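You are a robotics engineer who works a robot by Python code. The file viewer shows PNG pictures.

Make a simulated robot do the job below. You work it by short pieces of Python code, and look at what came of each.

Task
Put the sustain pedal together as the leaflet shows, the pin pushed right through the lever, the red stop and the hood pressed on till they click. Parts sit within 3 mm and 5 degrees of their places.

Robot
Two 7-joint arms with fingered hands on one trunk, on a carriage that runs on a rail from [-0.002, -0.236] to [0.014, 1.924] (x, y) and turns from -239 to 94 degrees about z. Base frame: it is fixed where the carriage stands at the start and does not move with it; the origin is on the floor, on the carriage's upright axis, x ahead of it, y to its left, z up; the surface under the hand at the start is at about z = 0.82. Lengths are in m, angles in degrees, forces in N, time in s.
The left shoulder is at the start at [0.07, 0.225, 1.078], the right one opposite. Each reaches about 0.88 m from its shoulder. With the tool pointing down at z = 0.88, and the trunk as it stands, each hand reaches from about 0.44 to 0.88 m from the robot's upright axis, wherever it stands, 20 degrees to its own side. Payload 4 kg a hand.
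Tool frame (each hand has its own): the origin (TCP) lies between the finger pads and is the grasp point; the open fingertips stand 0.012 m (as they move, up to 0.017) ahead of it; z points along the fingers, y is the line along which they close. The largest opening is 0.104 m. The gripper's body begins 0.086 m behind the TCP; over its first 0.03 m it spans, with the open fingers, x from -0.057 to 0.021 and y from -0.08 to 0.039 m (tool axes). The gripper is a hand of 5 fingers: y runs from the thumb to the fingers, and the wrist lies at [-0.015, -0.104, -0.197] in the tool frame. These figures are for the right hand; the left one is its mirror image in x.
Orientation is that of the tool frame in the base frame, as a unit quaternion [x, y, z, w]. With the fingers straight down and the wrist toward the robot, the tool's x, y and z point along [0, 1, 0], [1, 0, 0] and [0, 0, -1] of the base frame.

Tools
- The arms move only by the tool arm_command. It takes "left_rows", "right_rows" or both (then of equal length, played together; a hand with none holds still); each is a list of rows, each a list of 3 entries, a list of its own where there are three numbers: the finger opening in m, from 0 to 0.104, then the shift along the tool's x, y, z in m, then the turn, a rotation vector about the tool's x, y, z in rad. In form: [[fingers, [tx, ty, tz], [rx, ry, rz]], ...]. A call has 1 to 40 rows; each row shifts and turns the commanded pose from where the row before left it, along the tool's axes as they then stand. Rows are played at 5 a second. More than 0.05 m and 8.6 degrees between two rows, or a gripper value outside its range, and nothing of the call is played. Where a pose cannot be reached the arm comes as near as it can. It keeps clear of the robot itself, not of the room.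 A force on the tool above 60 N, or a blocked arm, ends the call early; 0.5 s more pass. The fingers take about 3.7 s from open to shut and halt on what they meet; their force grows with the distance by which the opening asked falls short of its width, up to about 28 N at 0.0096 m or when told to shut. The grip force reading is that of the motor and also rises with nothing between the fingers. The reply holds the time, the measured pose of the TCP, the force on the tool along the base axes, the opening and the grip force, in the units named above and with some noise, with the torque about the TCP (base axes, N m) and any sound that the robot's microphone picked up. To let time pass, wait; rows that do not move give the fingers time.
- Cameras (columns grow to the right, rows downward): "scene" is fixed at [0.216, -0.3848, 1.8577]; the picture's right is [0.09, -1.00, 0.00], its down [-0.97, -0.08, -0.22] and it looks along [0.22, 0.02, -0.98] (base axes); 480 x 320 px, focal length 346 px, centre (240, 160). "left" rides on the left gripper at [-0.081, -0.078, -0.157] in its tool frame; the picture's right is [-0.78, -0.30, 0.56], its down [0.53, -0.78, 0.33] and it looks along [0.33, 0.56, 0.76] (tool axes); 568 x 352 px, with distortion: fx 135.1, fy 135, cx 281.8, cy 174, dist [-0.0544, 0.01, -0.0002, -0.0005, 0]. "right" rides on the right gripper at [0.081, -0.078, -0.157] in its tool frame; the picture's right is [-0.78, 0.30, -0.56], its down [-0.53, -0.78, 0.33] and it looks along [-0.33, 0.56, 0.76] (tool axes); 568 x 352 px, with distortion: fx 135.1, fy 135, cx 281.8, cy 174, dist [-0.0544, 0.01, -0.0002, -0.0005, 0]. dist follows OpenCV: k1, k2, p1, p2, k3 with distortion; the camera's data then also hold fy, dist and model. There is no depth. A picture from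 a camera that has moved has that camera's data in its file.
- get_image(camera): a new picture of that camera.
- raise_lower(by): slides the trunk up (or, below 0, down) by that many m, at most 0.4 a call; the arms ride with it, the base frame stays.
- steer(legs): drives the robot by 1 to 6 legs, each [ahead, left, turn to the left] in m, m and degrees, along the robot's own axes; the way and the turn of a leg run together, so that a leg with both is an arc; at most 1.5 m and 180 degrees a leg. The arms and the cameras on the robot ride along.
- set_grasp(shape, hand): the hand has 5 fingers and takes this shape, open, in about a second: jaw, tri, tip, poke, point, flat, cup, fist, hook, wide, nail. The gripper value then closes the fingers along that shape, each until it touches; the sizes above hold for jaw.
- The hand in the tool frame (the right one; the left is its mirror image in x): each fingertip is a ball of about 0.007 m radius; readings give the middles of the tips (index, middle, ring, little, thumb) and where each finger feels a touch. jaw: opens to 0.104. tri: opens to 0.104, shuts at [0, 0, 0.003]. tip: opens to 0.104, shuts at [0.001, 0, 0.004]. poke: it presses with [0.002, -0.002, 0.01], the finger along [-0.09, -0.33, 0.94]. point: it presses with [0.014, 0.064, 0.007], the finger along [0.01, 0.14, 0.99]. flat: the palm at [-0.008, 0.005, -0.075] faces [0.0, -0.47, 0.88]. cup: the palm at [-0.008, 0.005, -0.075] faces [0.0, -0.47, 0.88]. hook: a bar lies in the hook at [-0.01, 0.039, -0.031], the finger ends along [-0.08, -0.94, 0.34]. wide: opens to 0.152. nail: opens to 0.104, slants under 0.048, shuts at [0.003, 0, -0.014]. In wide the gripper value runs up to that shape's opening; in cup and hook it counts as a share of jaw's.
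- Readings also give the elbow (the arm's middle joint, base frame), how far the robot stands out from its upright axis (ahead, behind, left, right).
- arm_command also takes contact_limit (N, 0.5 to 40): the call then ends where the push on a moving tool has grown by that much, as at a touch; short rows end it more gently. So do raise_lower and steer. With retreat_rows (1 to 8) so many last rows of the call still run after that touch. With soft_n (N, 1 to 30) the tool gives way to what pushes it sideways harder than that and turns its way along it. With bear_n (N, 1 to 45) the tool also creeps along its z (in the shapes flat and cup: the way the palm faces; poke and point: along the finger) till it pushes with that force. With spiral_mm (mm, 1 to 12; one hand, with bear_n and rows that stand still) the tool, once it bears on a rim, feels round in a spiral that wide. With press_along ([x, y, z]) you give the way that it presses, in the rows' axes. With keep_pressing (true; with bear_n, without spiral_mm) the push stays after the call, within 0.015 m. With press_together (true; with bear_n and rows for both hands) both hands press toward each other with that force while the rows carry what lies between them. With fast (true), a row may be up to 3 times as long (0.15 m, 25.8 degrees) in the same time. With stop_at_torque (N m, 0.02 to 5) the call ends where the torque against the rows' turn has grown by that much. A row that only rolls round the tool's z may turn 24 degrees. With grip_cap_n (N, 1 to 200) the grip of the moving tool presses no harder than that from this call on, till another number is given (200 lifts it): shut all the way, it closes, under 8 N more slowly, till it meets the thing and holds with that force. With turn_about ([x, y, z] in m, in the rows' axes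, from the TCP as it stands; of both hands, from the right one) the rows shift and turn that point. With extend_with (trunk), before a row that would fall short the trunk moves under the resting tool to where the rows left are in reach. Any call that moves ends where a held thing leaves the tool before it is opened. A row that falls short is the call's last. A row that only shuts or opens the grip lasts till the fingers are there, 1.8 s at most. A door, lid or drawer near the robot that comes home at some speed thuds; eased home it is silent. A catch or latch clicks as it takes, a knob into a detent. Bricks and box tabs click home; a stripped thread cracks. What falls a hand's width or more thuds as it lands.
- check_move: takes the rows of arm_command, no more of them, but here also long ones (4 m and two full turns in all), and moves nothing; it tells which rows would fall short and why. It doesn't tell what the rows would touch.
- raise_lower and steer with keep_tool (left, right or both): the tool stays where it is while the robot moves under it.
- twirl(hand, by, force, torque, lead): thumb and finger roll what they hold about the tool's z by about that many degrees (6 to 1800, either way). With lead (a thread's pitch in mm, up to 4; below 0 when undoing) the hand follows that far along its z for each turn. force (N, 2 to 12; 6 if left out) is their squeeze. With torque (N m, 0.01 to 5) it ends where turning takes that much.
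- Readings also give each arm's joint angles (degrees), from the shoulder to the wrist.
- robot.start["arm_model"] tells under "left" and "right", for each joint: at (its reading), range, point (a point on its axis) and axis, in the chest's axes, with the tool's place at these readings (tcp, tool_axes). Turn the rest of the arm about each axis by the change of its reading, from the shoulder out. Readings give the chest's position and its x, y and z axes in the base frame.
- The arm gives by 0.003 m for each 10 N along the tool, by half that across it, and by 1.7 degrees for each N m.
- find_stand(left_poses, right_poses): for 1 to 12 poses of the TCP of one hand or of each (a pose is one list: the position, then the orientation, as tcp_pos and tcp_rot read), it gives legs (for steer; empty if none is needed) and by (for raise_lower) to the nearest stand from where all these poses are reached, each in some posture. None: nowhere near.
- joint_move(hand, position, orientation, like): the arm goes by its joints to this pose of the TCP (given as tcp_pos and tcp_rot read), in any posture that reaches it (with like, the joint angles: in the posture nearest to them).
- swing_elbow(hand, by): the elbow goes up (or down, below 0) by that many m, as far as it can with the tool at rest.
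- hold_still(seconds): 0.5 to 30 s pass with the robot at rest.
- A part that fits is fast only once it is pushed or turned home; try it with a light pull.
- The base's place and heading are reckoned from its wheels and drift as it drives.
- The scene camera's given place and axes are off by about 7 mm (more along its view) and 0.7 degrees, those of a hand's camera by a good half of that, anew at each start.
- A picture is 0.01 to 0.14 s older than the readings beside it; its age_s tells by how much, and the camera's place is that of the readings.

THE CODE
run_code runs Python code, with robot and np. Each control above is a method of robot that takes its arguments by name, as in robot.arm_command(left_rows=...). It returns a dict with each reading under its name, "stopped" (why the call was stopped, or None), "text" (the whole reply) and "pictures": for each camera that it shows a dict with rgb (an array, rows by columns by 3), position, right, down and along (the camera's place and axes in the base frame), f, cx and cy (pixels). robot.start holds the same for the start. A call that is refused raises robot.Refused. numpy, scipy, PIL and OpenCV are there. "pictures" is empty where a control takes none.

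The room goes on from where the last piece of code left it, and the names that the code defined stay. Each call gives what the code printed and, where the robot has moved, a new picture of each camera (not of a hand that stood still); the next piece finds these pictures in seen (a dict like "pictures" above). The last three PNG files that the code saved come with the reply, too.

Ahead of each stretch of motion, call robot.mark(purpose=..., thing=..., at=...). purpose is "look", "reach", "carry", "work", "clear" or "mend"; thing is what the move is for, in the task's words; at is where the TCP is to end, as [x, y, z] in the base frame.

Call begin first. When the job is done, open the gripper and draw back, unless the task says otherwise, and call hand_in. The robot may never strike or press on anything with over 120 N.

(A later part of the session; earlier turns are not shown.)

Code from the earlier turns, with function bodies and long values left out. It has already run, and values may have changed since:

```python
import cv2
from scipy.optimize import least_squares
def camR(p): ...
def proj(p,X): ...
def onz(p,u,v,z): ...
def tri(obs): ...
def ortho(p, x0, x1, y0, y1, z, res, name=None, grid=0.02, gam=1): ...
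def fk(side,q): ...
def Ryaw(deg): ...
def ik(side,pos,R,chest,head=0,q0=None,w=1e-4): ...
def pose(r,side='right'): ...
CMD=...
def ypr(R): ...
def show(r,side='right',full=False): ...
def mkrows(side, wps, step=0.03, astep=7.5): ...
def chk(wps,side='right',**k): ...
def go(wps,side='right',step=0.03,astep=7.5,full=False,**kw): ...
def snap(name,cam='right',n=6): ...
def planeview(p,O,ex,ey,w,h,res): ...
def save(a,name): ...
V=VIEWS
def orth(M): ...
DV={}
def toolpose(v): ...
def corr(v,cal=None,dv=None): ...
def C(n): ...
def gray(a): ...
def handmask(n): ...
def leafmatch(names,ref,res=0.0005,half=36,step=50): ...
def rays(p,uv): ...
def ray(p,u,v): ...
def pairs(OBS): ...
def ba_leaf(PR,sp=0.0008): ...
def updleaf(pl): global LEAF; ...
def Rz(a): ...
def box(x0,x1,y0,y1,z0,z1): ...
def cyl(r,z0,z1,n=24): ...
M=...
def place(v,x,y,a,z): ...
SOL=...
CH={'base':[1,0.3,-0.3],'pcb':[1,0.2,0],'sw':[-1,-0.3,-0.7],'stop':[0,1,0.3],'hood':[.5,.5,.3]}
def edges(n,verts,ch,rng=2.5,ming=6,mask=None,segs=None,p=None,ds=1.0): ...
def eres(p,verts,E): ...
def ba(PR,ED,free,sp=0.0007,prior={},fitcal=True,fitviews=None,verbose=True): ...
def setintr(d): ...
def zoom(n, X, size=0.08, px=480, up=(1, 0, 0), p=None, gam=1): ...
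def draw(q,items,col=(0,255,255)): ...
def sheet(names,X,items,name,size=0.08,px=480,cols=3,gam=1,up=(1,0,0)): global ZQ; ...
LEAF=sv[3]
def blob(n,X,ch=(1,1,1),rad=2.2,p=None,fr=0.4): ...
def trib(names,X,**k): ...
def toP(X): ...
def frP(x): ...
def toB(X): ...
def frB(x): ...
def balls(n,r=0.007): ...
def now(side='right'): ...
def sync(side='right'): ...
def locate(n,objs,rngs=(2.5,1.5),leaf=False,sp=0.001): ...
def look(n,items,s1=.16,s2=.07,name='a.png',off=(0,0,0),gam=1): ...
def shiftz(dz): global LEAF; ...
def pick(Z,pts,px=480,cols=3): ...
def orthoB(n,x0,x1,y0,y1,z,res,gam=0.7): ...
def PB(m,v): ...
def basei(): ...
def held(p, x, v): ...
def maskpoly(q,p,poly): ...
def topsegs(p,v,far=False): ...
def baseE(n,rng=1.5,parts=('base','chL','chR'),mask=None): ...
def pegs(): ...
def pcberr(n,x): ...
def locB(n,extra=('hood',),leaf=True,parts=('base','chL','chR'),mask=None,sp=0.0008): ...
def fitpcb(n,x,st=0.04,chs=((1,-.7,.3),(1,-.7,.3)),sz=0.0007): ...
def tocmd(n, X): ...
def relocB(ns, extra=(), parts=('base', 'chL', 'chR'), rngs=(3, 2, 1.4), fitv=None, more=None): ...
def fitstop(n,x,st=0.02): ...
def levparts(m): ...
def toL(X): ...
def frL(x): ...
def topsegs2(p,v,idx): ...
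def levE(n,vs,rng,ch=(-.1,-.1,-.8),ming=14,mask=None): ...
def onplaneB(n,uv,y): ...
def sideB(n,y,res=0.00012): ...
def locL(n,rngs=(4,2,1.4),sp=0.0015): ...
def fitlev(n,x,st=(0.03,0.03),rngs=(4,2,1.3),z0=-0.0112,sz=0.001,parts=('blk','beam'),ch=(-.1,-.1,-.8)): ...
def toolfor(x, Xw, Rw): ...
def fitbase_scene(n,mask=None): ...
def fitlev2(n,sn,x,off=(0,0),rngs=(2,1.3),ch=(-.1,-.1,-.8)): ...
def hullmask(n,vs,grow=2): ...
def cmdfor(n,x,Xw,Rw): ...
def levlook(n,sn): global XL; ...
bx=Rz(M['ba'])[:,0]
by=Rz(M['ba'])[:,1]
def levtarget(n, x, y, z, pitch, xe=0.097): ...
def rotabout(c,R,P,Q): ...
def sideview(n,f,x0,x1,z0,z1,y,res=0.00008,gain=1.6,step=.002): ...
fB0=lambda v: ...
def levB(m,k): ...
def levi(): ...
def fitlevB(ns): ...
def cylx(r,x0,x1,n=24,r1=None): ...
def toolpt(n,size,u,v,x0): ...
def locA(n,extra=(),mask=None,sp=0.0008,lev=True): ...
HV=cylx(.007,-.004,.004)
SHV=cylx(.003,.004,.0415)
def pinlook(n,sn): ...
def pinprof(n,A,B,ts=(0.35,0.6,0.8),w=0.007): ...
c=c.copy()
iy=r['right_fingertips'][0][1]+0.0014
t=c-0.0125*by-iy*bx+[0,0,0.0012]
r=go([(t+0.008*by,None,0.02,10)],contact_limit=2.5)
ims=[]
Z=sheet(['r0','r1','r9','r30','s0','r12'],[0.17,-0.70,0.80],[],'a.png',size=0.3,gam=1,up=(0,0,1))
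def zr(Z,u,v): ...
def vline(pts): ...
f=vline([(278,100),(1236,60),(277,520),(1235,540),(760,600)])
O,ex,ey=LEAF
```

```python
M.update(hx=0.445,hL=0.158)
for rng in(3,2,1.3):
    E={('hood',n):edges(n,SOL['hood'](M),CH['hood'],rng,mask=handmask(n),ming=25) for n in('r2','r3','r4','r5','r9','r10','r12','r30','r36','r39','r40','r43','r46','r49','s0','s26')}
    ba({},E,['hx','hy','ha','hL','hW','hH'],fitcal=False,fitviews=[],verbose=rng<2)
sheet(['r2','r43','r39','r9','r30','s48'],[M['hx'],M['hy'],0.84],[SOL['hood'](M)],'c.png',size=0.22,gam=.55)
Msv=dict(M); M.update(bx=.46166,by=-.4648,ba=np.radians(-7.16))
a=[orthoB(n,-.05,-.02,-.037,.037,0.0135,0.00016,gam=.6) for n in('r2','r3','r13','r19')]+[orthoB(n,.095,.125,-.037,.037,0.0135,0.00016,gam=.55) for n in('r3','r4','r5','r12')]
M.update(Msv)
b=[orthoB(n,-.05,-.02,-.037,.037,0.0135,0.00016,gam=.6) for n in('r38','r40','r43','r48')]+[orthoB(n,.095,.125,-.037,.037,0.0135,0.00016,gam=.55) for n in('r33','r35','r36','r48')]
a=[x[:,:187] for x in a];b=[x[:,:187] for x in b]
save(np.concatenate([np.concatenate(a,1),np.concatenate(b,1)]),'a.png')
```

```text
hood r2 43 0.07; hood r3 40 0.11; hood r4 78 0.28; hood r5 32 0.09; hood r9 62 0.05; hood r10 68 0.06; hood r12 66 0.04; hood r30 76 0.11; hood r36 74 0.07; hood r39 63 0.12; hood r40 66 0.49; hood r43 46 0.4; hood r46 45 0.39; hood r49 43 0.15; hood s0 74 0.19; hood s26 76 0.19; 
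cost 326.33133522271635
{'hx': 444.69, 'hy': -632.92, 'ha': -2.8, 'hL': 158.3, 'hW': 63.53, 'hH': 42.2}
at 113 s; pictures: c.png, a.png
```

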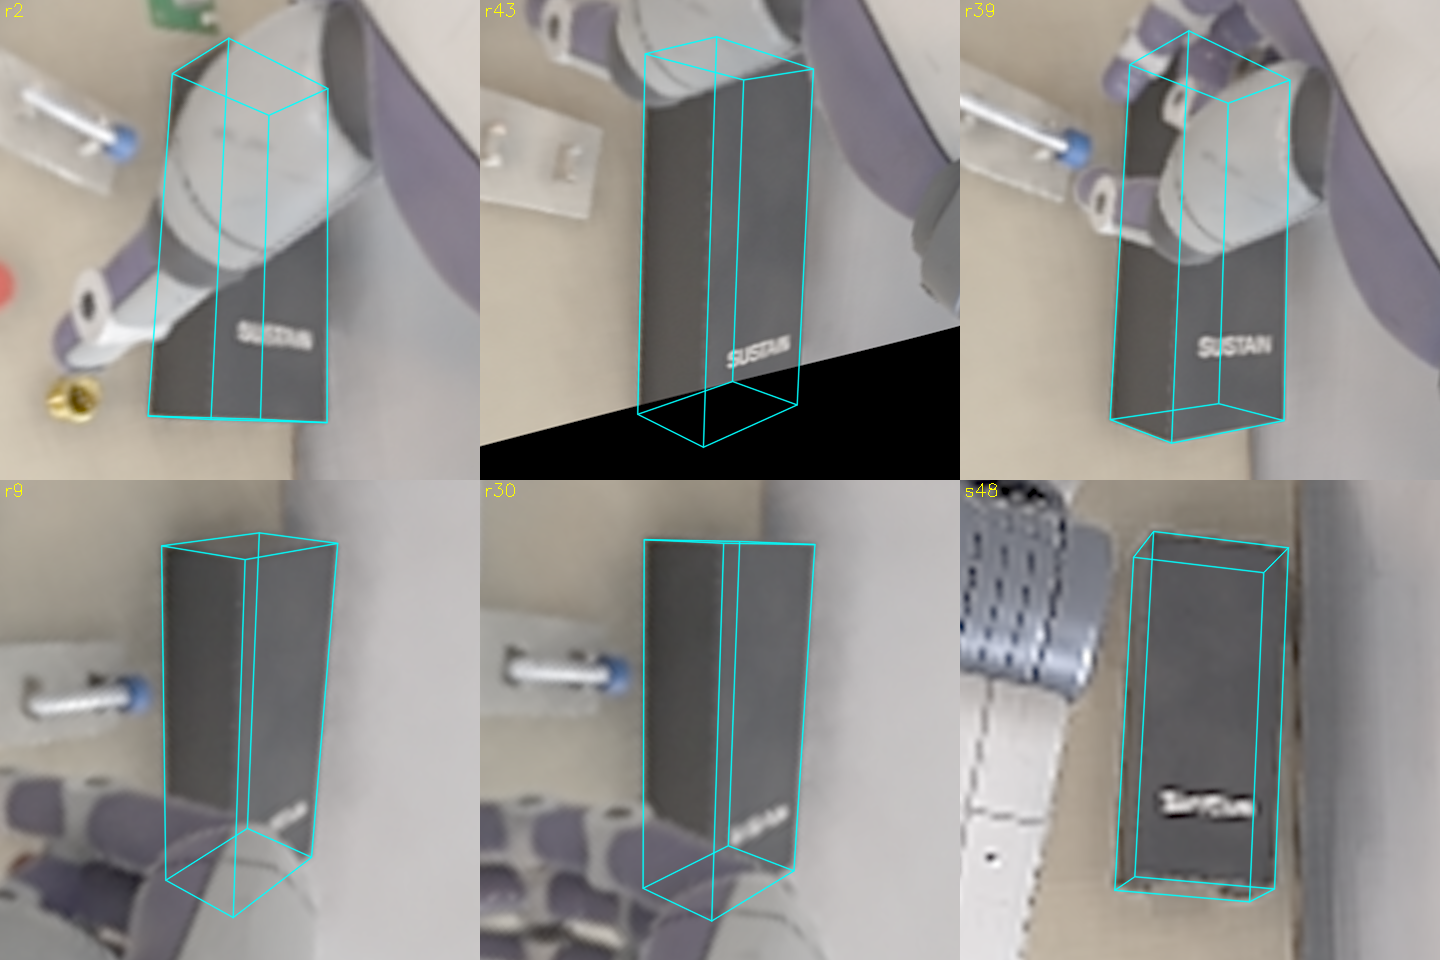

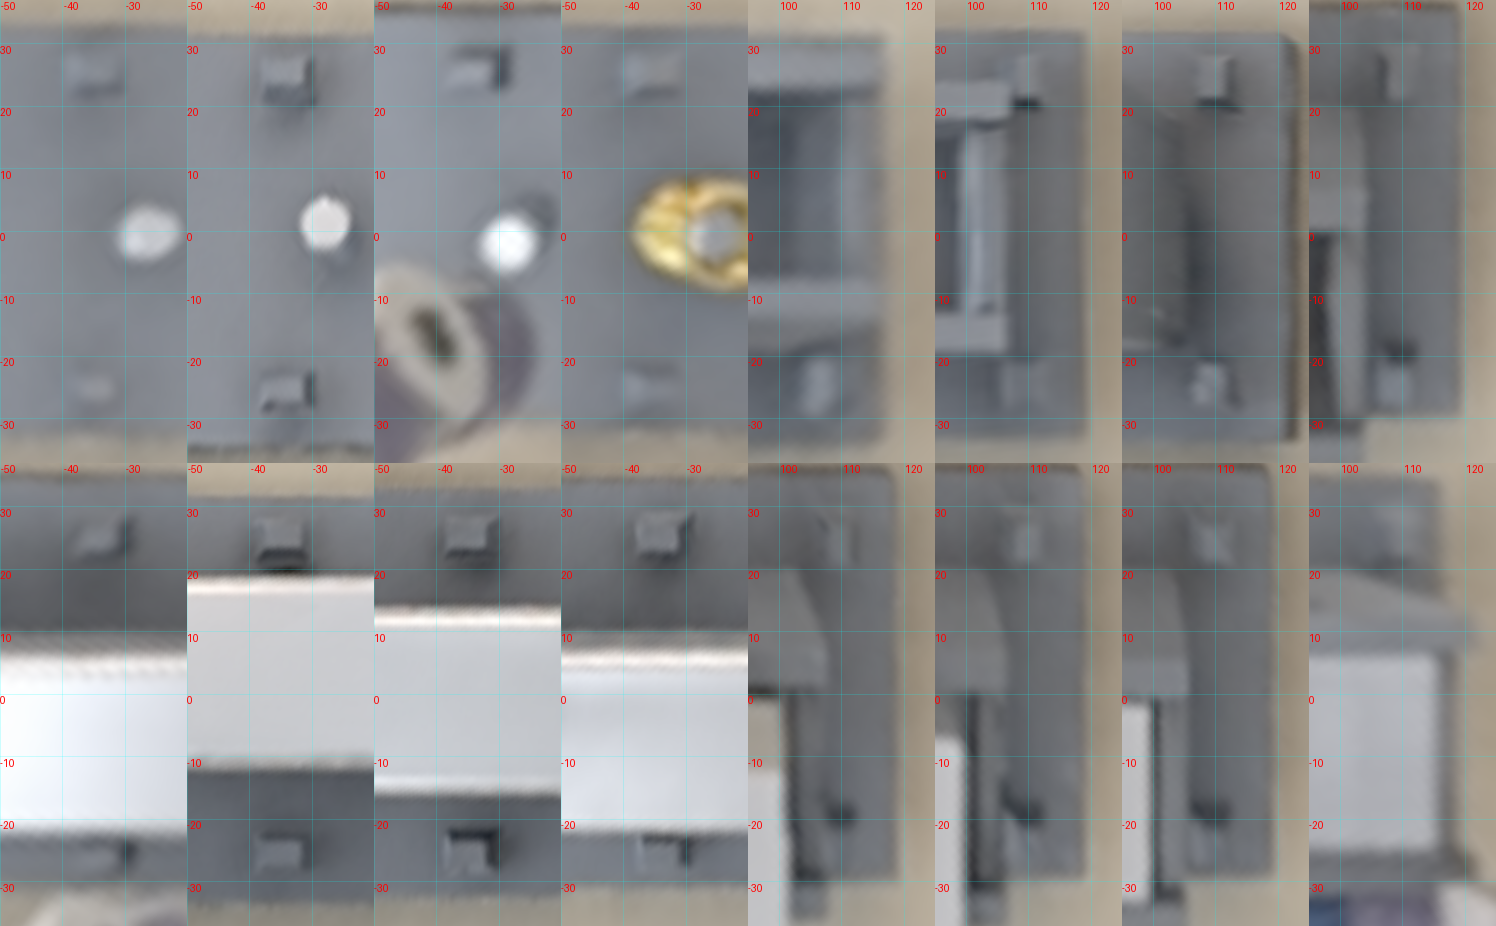

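```python
O,ex,ey=LEAF
ims=[]
for n in('r4','r5','r7','r10','r13'):
    a=planeview(C(n),O+ex*0.27-ey*0.01,ex,ey,0.17,0.09,0.00012); ims.append(np.clip(a[110:290]*2.5,0,255))
    g=gray(a); 
    def ed(pr,u0,w=14):
        d=np.abs(np.gradient(cv2.GaussianBlur(pr[None].astype(np.float32),(0,0),2)[0]))[u0-w:u0+w]; d=np.clip(d-0.5*d.max(),0,None); return round(float((d*np.arange(u0-w,u0+w)).sum()/d.sum()),1)
    c=g[245:285].mean(0); s=a[140:175,:,2].mean(0)
    print(n,'tip',140+c[140:180].argmin(),'step',455+c[455:490].argmin(),'hood front',ed(c,522),ed(s,522),'base front',ed(s,238),'end',ed(s,1168,22))
save(np.concatenate(ims),'a.png')
ims=[np.clip(planeview(C(n),O+ex*0.15+ey*0.0,ex,ey,0.14,0.09,0.0002),0,255)**0.7*255**0.3 for n in('r5','r10','r9','r30')]
save(np.concatenate([np.concatenate(ims[:2],1),np.concatenate(ims[2:],1)]),'b.png')
ims=[np.clip(planeview(C(n),O+ex*0.03+ey*0.0,ex,ey,0.10,0.08,0.00014),0,255)**0.7*255**0.3 for n in('r13','r38','r48','r4')]
save(np.concatenate([np.concatenate(ims[:2],1),np.concatenate(ims[2:],1)]),'c.png')
```

```text
r4 tip 164 step 469 hood front 519.2 518.3 base front 237.4 end 1165.9
r5 tip 159 step 471 hood front 519.2 519.2 base front 236.0 end 1169.3
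r7 tip 159 step 471 hood front 518.8 520.1 base front 235.9 end 1165.5
r10 tip 161 step 471 hood front 519.1 521.0 base front 236.0 end 1167.0
r13 tip 166 step 468 hood front 520.5 521.5 base front 235.1 end 1165.1
at 113 s; pictures: a.png, b.png, c.png
```

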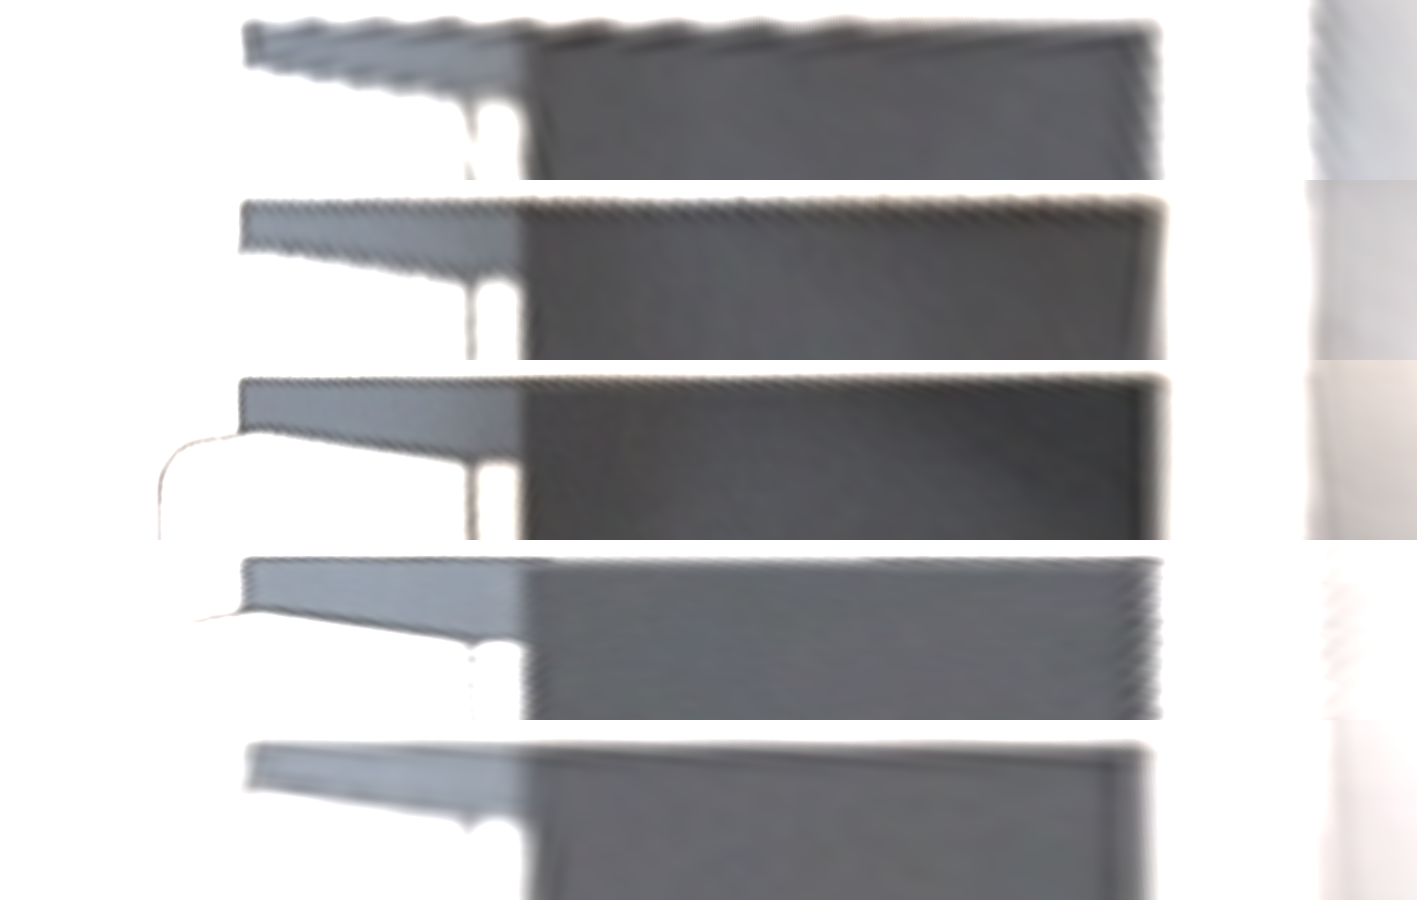

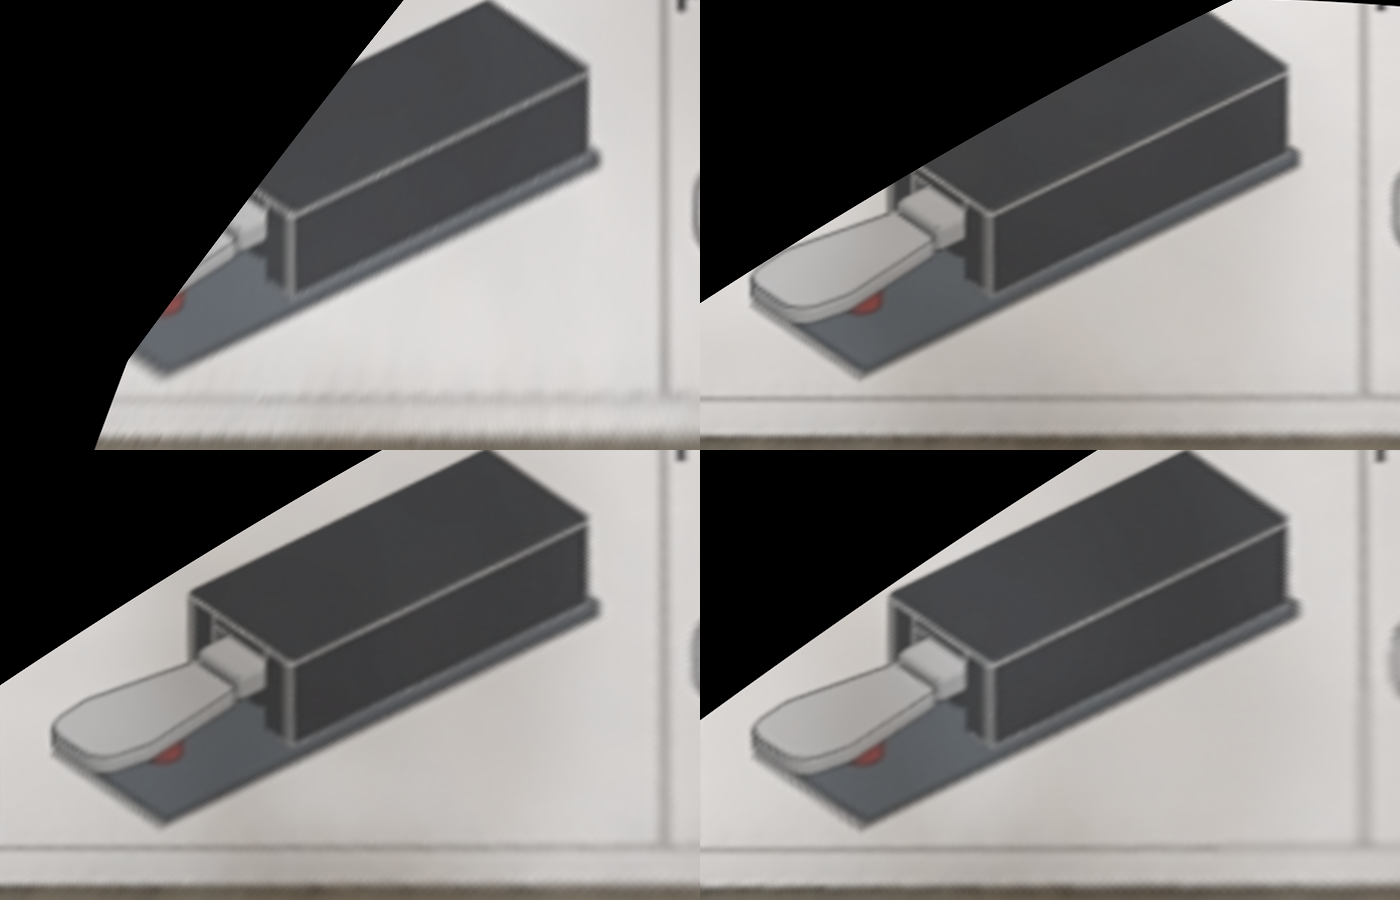

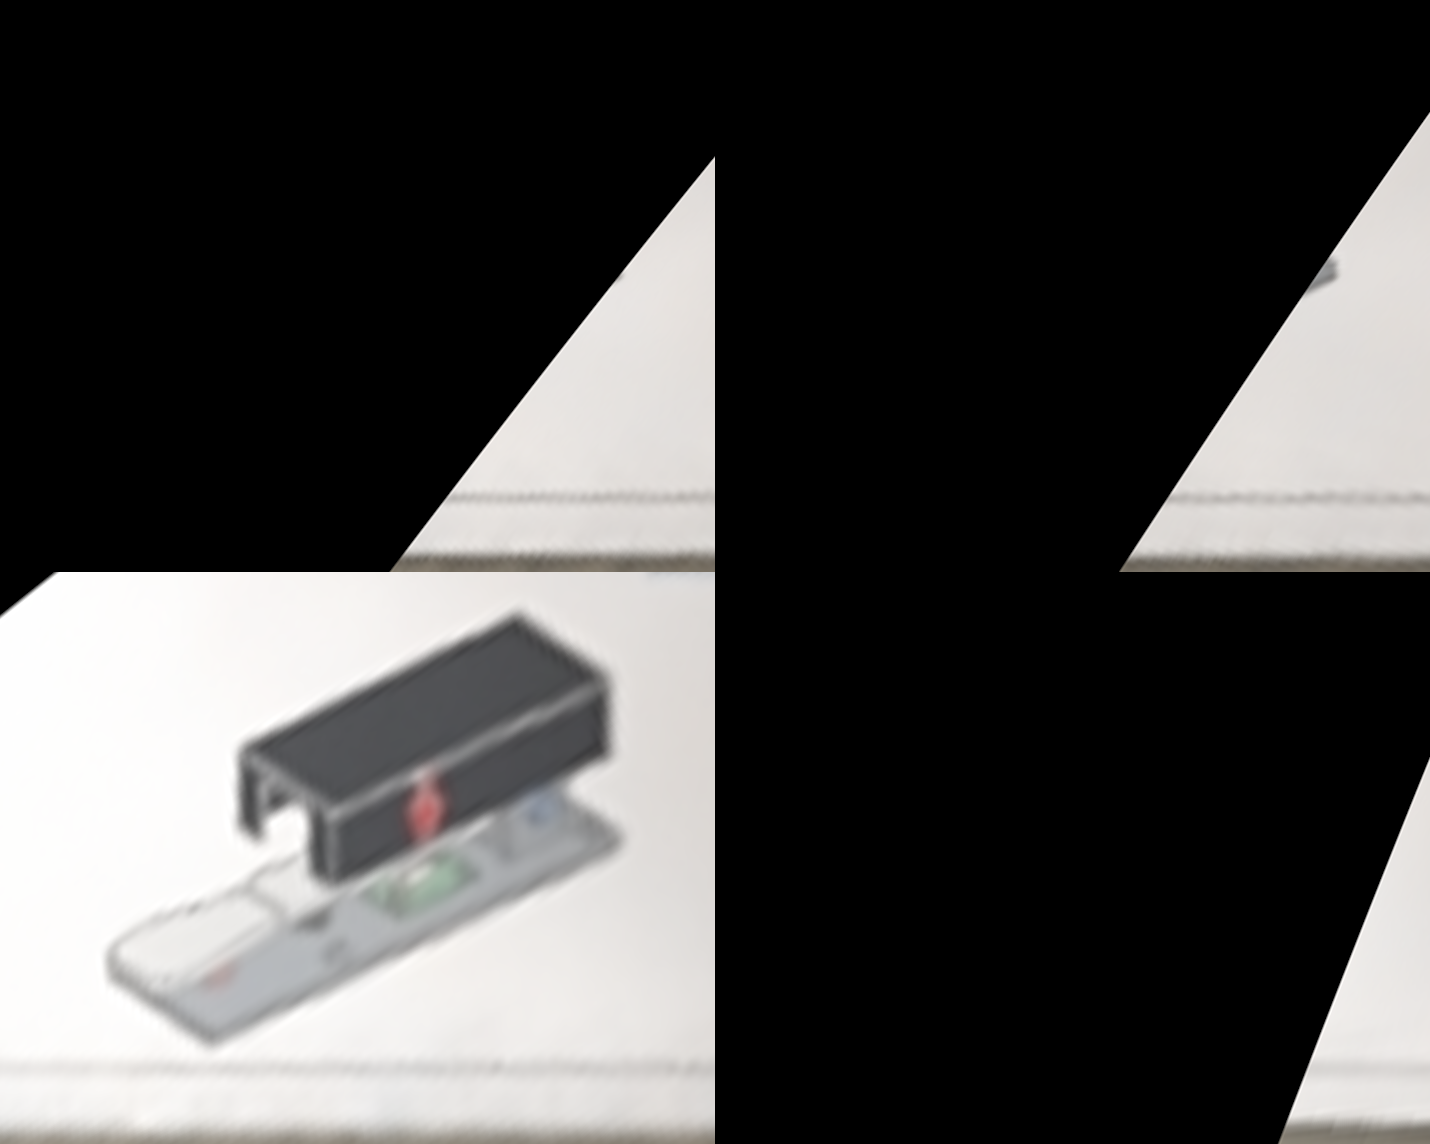

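```python
RH=Ryaw(np.degrees(M['ha'])-90); GH=np.array([M['hx'],M['hy'],M['zt']+0.023])-RH@[-0.005,0.0005,0]; print(GH)
c,R,_=CMD['right']; c=c.copy()
robot.mark(purpose='clear',thing='pin',at=[0.505,-0.53,0.89])
r=go([(c-0.006*by+[0,0,0.003],None,0.02,1),((0.505,-0.53,0.892),Ryaw(-22),0.035)])
snap('r50')
robot.mark(purpose='reach',thing='hood',at=list(GH))
r=robot.set_grasp(shape='jaw',hand='right'); show(r)
wps=[(GH+[0.004,0.012,0.046],Ryaw(-88),0.082),(GH+[0,-0.001,0.036],RH,0.082,2)]
chk(wps+[(GH,RH,0.082)])
r=go(wps); print(r['right_fingertips'],r['stands out'])
snap('r51'); snap('s51','scene'); fitbase_scene('s51')
p=locA('r51',extra=('hood',)); print('hood in tool',([M['hx'],M['hy'],M['zt']]-p['tcp'])@p['Rt']*1000)
look('r51',balls('r51')+[SOL['hood'](M)],s1=.25,s2=.2)
sheet(['r50','r51'],frB([.083,-.005,.035]),[SOL['headB'](M),SOL['shaftB'](M),SOL['blk'](M)]+basei(),'b.png',size=.09,px=700,gam=.7);
```

```text
[ 0.4497 -0.6327  0.8457]
t 113.8 stop None | pos [ 0.5033 -0.5312  0.8923] ypr [-21.76   0.19  -0.28] F [0.0, 0.0, 0.4] T [0.01, -0.03, 0.0] w 0.0332 gf 0.1
   q [1.1, 40.8, 14.6, 95.6, 31.1, -69.0, 14.7] elbow [0.092, -0.4485, 1.0242] {"right joints allow a turn about the tool's z of": [180.0, -140.0]}
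t 114.7 stop None | pos [ 0.5042 -0.5301  0.8936] ypr [-21.76   0.19  -0.28] F [0.9, 0.7, -0.3] T [0.02, -0.01, 0.02] w 0.1004 gf 0.1
   q [1.0, 40.8, 14.6, 95.7, 31.2, -69.2, 14.7] elbow [0.092, -0.4485, 1.0242] {}
13 every row is in reach
right fingertips at the last pose, as now bent (base frame): [[0.453, -0.692, 0.844], [0.437, -0.685, 0.843], [0.42, -0.687, 0.845], [0.405, -0.678, 0.862], [0.452, -0.575, 0.845]]
t 117.3 stop None | pos [ 0.4514 -0.6352  0.8826] ypr [-92.41   0.11  -0.35] F [-0.3, 0.4, -0.9] T [0.07, -0.01, -0.01] w 0.0816 gf 0.0
   q [13.7, 31.2, 20.2, 83.2, -10.5, -92.9, 64.3] elbow [0.1555, -0.4057, 1.0005] {"right joints allow a turn about the tool's z of": [90.0, -160.0]}
[[0.0063, 0.0483, 0.004], [-0.0114, 0.0477, 0.005], [-0.0274, 0.0487, -0.0009], [-0.0415, 0.0472, -0.014], [-0.0002, -0.0477, 0.0026]] [0.701, 0.228, 2.145, 0.708]
s51 81 [ 461.9425 -463.7602] -7.281670075852235 -0.12722507015562023 cheek [ 544.2731 -474.2803]
r51 2; r51 0; r5 r51 2 0.06; base r51 18 0.15; hood r51 63 0.18; 
r51 dv [ 0.71 -0.14  0.31] [-0.   -0.04  0.22] tcp [ 0.4509 -0.6342  0.8832] [-92.24   0.16  -0.37] read [0.4514, -0.6352, 0.8826] cmd [ 0.4497 -0.6337  0.8817]
hood in tool [-5.9037 -0.861  60.5062]
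at 117 s; pictures: scene, right, a.png, b.png
```

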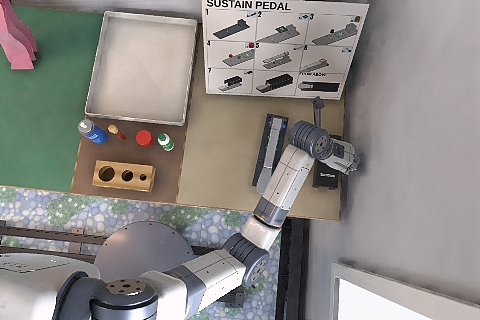

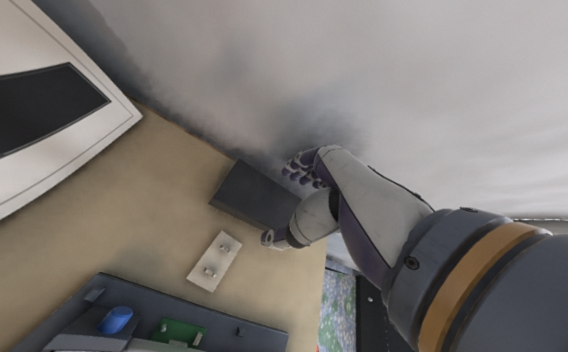

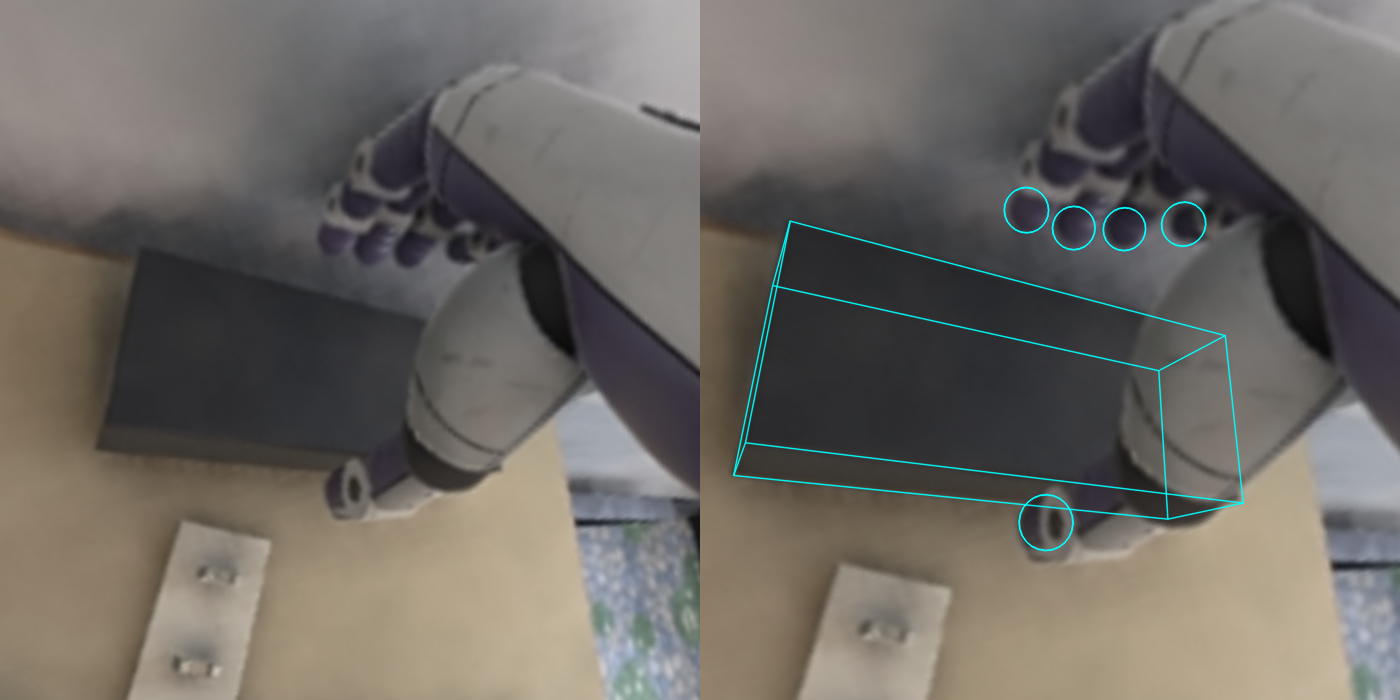

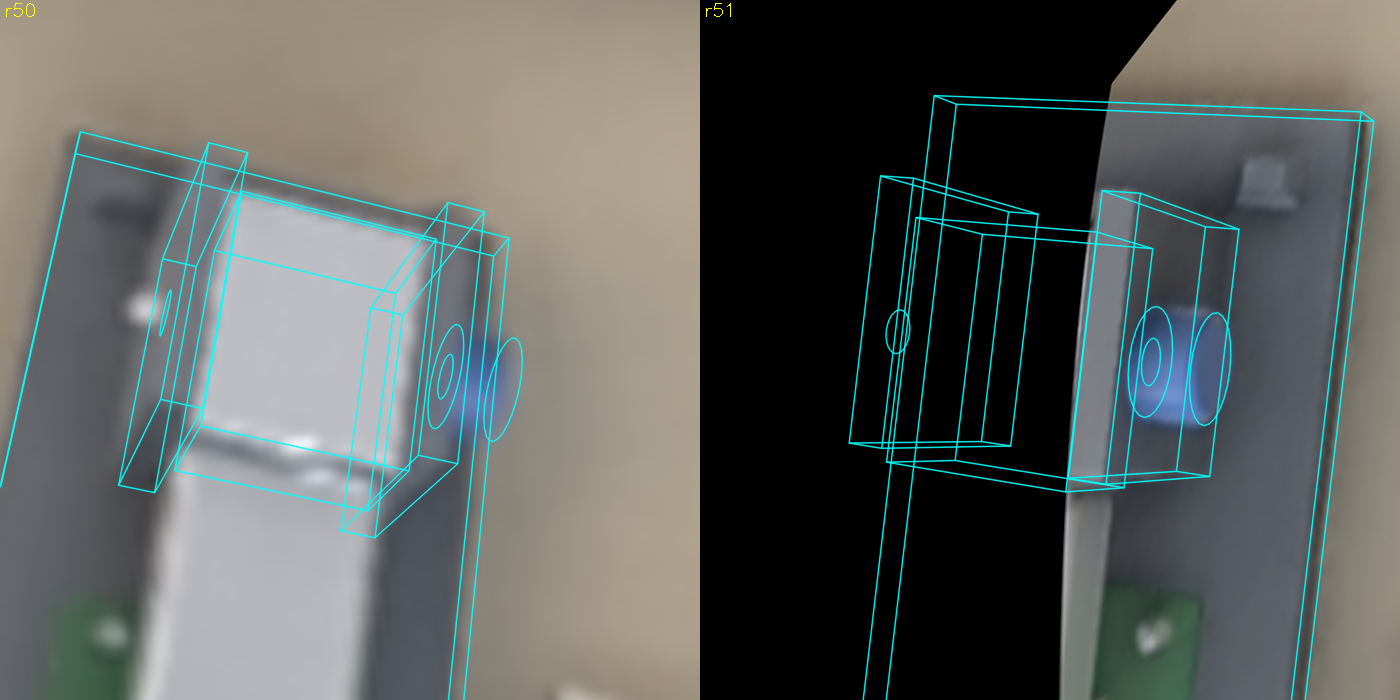

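```python
g=tocmd('r51',GH)
r=go([(g+[0,0.0005,0.03],None,0.076,2),(g+[0,0.0003,0],None,0.076,6)],contact_limit=3); print(r['right_fingertips'],r['stands out'])
snap('r52'); p=locA('r52',extra=('hood',)); print('hood in tool',([M['hx'],M['hy'],M['zt']]-p['tcp'])@p['Rt']*1000)
WH=0.054
if not r['stopped']:
    r=go([(None,None,WH,1),(None,None,WH,1)]); print(r['right_fingertips'])
snap('r53'); DV['r53']=DV['r52'].copy()
look('r53',balls('r53')+[SOL['hood'](M)],s1=.25,s2=.2)
```

```text
t 119.3 stop None | pos [ 0.4486 -0.6323  0.8435] ypr [-92.41  -0.01  -0.34] F [-0.1, 0.6, 0.5] T [0.01, 0.0, 0.0] w 0.08 gf 0.1
   q [11.8, 30.0, 19.2, 79.8, -10.9, -88.0, 67.2] elbow [0.1498, -0.4017, 0.9975] {"right joints allow a turn about the tool's z of": [80.0, -150.0]}
[[0.0062, 0.0449, 0.0051], [-0.0111, 0.0455, 0.0037], [-0.0272, 0.046, -0.0006], [-0.0425, 0.0448, -0.0129], [-0.0001, -0.0449, 0.0045]] [0.701, 0.228, 2.145, 0.705]
r52 0; r52 0; base r52 5 0.19; hood r52 61 0.14; 
r52 dv [0.18 0.07 0.11] [-0.03 -0.04  0.17] tcp [ 0.4482 -0.6321  0.8442] [-92.28   0.02  -0.41] read [0.4486, -0.6323, 0.8435] cmd [ 0.4485 -0.6318  0.8442]
hood in tool [-3.31    0.9275 21.5236]
t 120.8 stop None | pos [ 0.4486 -0.6319  0.8433] ypr [-92.41  -0.01  -0.34] F [-0.5, 0.1, 0.4] T [0.0, 0.01, 0.02] w 0.0552 gf 6.8
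   q [11.8, 30.0, 19.2, 79.8, -10.9, -88.0, 67.2] elbow [0.1498, -0.4017, 0.9975] {'left_mean force': [-0.12, 0.01, -0.25], 'right_mean force': [-0.15, -0.28, -0.01], 'right_touch': [[0.0062, 0.0316, 0.0043], [-0.0107, 0.0299, 0.0038], [-0.0268, 0.0291, 0.0004], None, [0.0005, -0.0338, 0.0027]], "right joints allow a turn about the tool's z of": [80.0, -150.0]}
[[0.0066, 0.0353, 0.0035], [-0.011, 0.0354, 0.0039], [-0.0275, 0.0348, 0.0001], [-0.0422, 0.0405, -0.0124], [0.0008, -0.0391, 0.0036]]
at 121 s; pictures: scene, right, a.png
```

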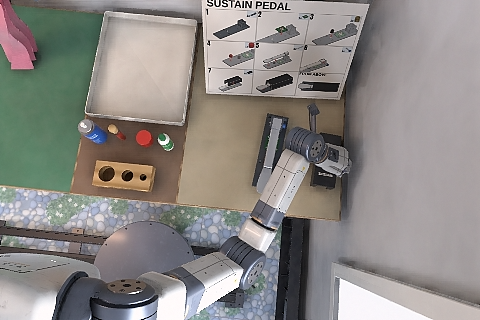

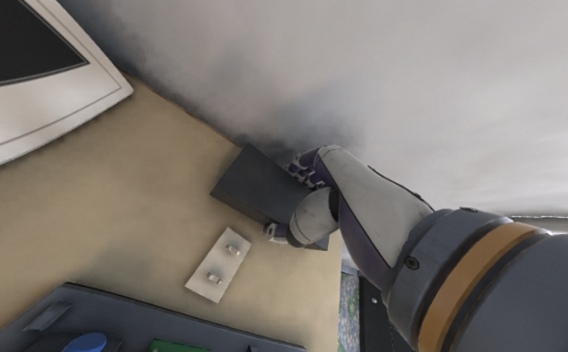

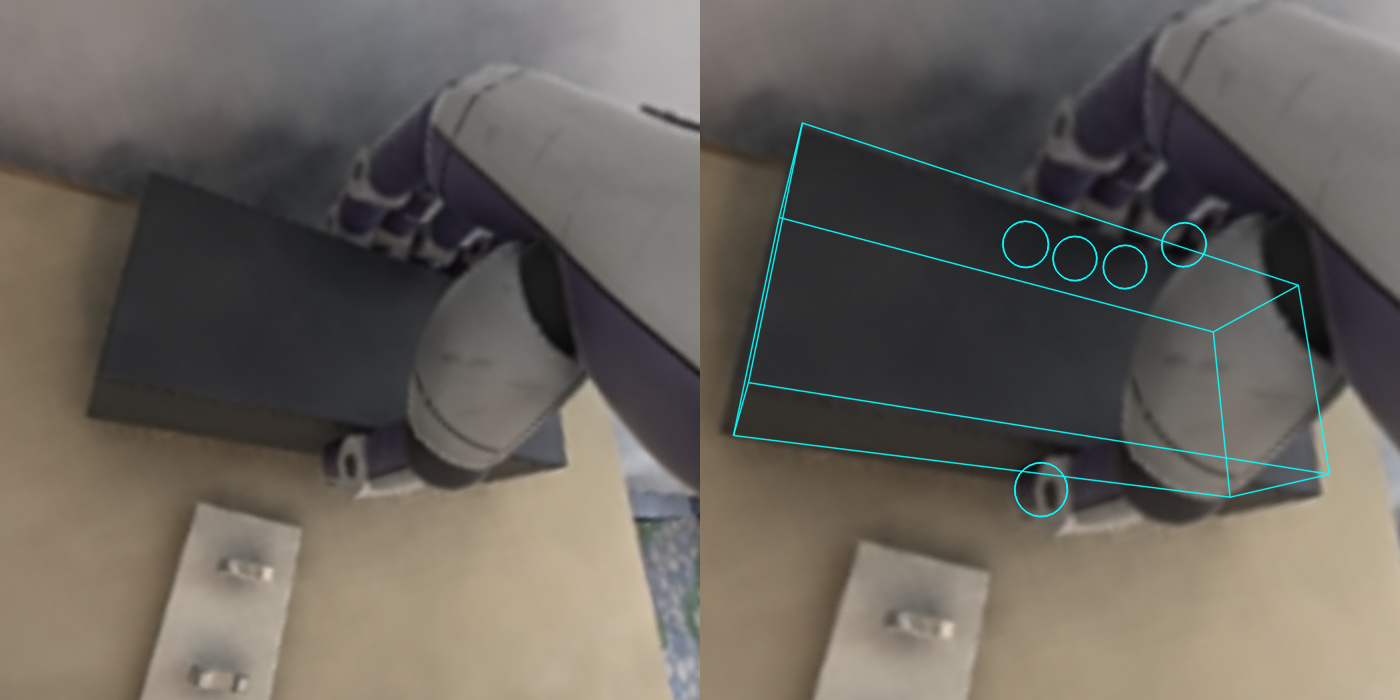

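```python
WH=0.05
r=go([(None,None,WH,1)]); print(r['right_fingertips'])
snap('r54'); DV['r54']=DV['r52'].copy()
HDV=box(-.07915,.07915,-.03177,.03177,0,.0422)
def fingermask(n):
    p=C(n); return maskpoly(zoom(n,p['tcp'],.25,700,up=p['Rt'][:,1]),p,[(270,170),(270,260),(390,300),(390,400),(305,420),(305,520),(505,520),(505,440),(600,400),(700,300),(700,0),(400,0)])
def fithood(n,x,sn=None,rngs=(4,2,1.3),z0=-0.0213,sz=0.0007,st=0.04):
    p=C(n); mk=fingermask(n)
    for rng in rngs:
        v=held(p,x,HDV); E=edges(n,v,CH['hood'],rng,mask=mk,ming=8)
        Es=edges(sn,v,CH['hood'],1.2,ming=20) if sn else None
        fn=lambda y:np.r_[eres(p,held(p,y[:6],HDV),E)/0.2,((eres(C(sn),held(p,y[:6],HDV),Es)+y[6]*100)/0.3 if sn else []),(y[2]-z0)/sz,y[3:5]/st,y[6]/.002]
        s=least_squares(fn,np.r_[x,0],loss='soft_l1',x_scale=.001); x=s.x[:6]
    print(n,len(E),len(Es) if sn else 0,x[:3]*1000,np.degrees(x[3:]),round(s.cost,1)); return x
XD=np.array([-0.0033,-0.0009,-0.0215,0,0,0]); fithood('r52',XD)
XD=fithood('r54',np.array([-0.0005,0.002,-0.0213,0,0,-0.03]),rngs=(5,3,1.5))
M.update(bx=0.4617,by=-0.46385,ba=np.radians(-7.3))
x=XD.copy(); x[3:5]=0
t,Rt=toolfor(x,frB([0.037,0,0.052]),Rz(M['ba'])); t=t+[0,-0.002,0]; print(t,ypr(Rt))
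robot.mark(purpose='carry',thing='hood',at=list(t-[0,0,0.045]))
c,R,_=CMD['right']; c=c.copy()
wps=[(c+[0,0.001,0.012],None,WH,2),(c+[0.005,0.02,0.045],None,WH,2),(c+[0.018,0.06,0.058],None,WH,2),(t+[-0.003,-0.012,0.004],Rt,WH,4),(t,Rt,WH,2)]
chk(wps); r=go(wps); print(r['right_fingertips'])
def hoodlook(n,sn):
    global XD
    snap(n); snap(sn,'scene'); XD=fithood(n,XD)
    mk=hullmask(n,[held(C(n),XD,HDV)])
    p=locA(n,mask=mk,lev=False)
    for x in(fithood(n,XD,sn),XD): print(np.round(toB(held(p,x,[[.079,0,0],[-.079,0,0],[0,.032,0],[0,-.032,0]]))*1000,1).tolist())
    q=zoom(n,frB([.04,0,.02]),.24,1200,up=p['Rt'][:,1],gam=.6)
    save(np.concatenate([draw(q,[])[250:850],draw(q,[held(p,XD,HDV),SOL['base'](M),frB((HDV*[1,1,0])+[.037,0,.007])])[250:850]],0),'a.png')
    sheet([sn],frB([0,0,.03]),[held(p,XD,HDV),SOL['base'](M),SOL['pad'](M)],'b.png',size=0.3,px=800,gam=.6); return p
p=hoodlook('r55','s55')
```

```text
t 121.5 stop None | pos [ 0.4487 -0.632   0.8434] ypr [-92.41  -0.01  -0.34] F [-0.6, 0.3, 1.4] T [-0.01, 0.0, -0.01] w 0.0547 gf 21.3
   q [11.8, 30.0, 19.2, 79.8, -10.9, -88.0, 67.2] elbow [0.1498, -0.4017, 0.9975] {'left_mean force': [0.04, -0.05, -0.29], 'right_mean force': [0.24, 0.1, -0.31], 'right_touch': [[0.0063, 0.0311, 0.0039], [-0.0116, 0.0297, 0.0039], [-0.028, 0.0295, -0.0003], None, [0.0, -0.0328, 0.0035]], "right joints allow a turn about the tool's z of": [80.0, -150.0]}
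[[0.0049, 0.0352, 0.0039], [-0.011, 0.0354, 0.0039], [-0.0261, 0.0349, -0.0002], [-0.0422, 0.0405, -0.0124], [-0.0002, -0.038, 0.0026]]
r52 83 0 [ -3.3647  -1.7651 -22.7938] [-0.6574 -0.575  -0.099 ] 32.7
r54 88 0 [ -1.8645   1.9182 -22.3226] [ 0.3146 -0.539  -2.856 ] 18.2
[ 0.5001 -0.4726  0.897 ] [-94.44   0.     0.  ]
12 every row is in reach
right fingertips at the last pose, as now bent (base frame): [[0.502, -0.508, 0.894], [0.486, -0.507, 0.894], [0.47, -0.505, 0.898], [0.455, -0.511, 0.91], [0.502, -0.435, 0.895]]
t 124.4 stop None | pos [ 0.4989 -0.4732  0.8977] ypr [-93.9   -0.01  -0.34] F [0.3, 0.2, -1.3] T [0.02, 0.0, -0.01] w 0.0555 gf 16.5
   q [19.2, 18.9, 5.7, 93.6, -22.2, -109.0, 74.0] elbow [0.1938, -0.3374, 0.9801] {'right_touch': [[0.0066, 0.0305, 0.0039], [-0.0103, 0.0296, 0.0042], [-0.0265, 0.0285, 0.0001], None, [0.0001, -0.0338, 0.0029]], "right joints allow a turn about the tool's z of": [130.0, -270.0]}
[[0.006, 0.0348, 0.0041], [-0.011, 0.0354, 0.0039], [-0.0275, 0.0345, -0.0001], [-0.0415, 0.0356, -0.012], [0.0014, -0.0376, 0.0034]]
r55 56 0 [ -1.2636   1.9454 -25.7363] [ 6.8271  0.6267 -6.0944] 73.2
r55 34; r55 28; r5 r55 34 0.07; r3 r55 28 0.14; base r55 9 0.14; 
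r55 dv [ 0.31 -0.13  0.38] [ 0.05 -0.14 -0.01] tcp [ 0.4988 -0.4708  0.8988] [-93.95   0.15  -0.26] read [0.4989, -0.4732, 0.8977] cmd [ 0.5001 -0.4726  0.897 ]
r55 57 63 [ -1.1438   2.3766 -25.2967] [ 6.3859  0.4222 -6.0005] 138.2
[[115.2, -3.4, 49.4], [-42.6, 3.8, 52.3], [37.8, 32.0, 54.4], [34.7, -31.5, 47.2]]
[[115.1, -3.9, 48.7], [-42.7, 3.5, 52.1], [37.7, 31.5, 54.2], [34.6, -32.0, 46.6]]
at 124 s; pictures: scene, right, a.png, b.png
```

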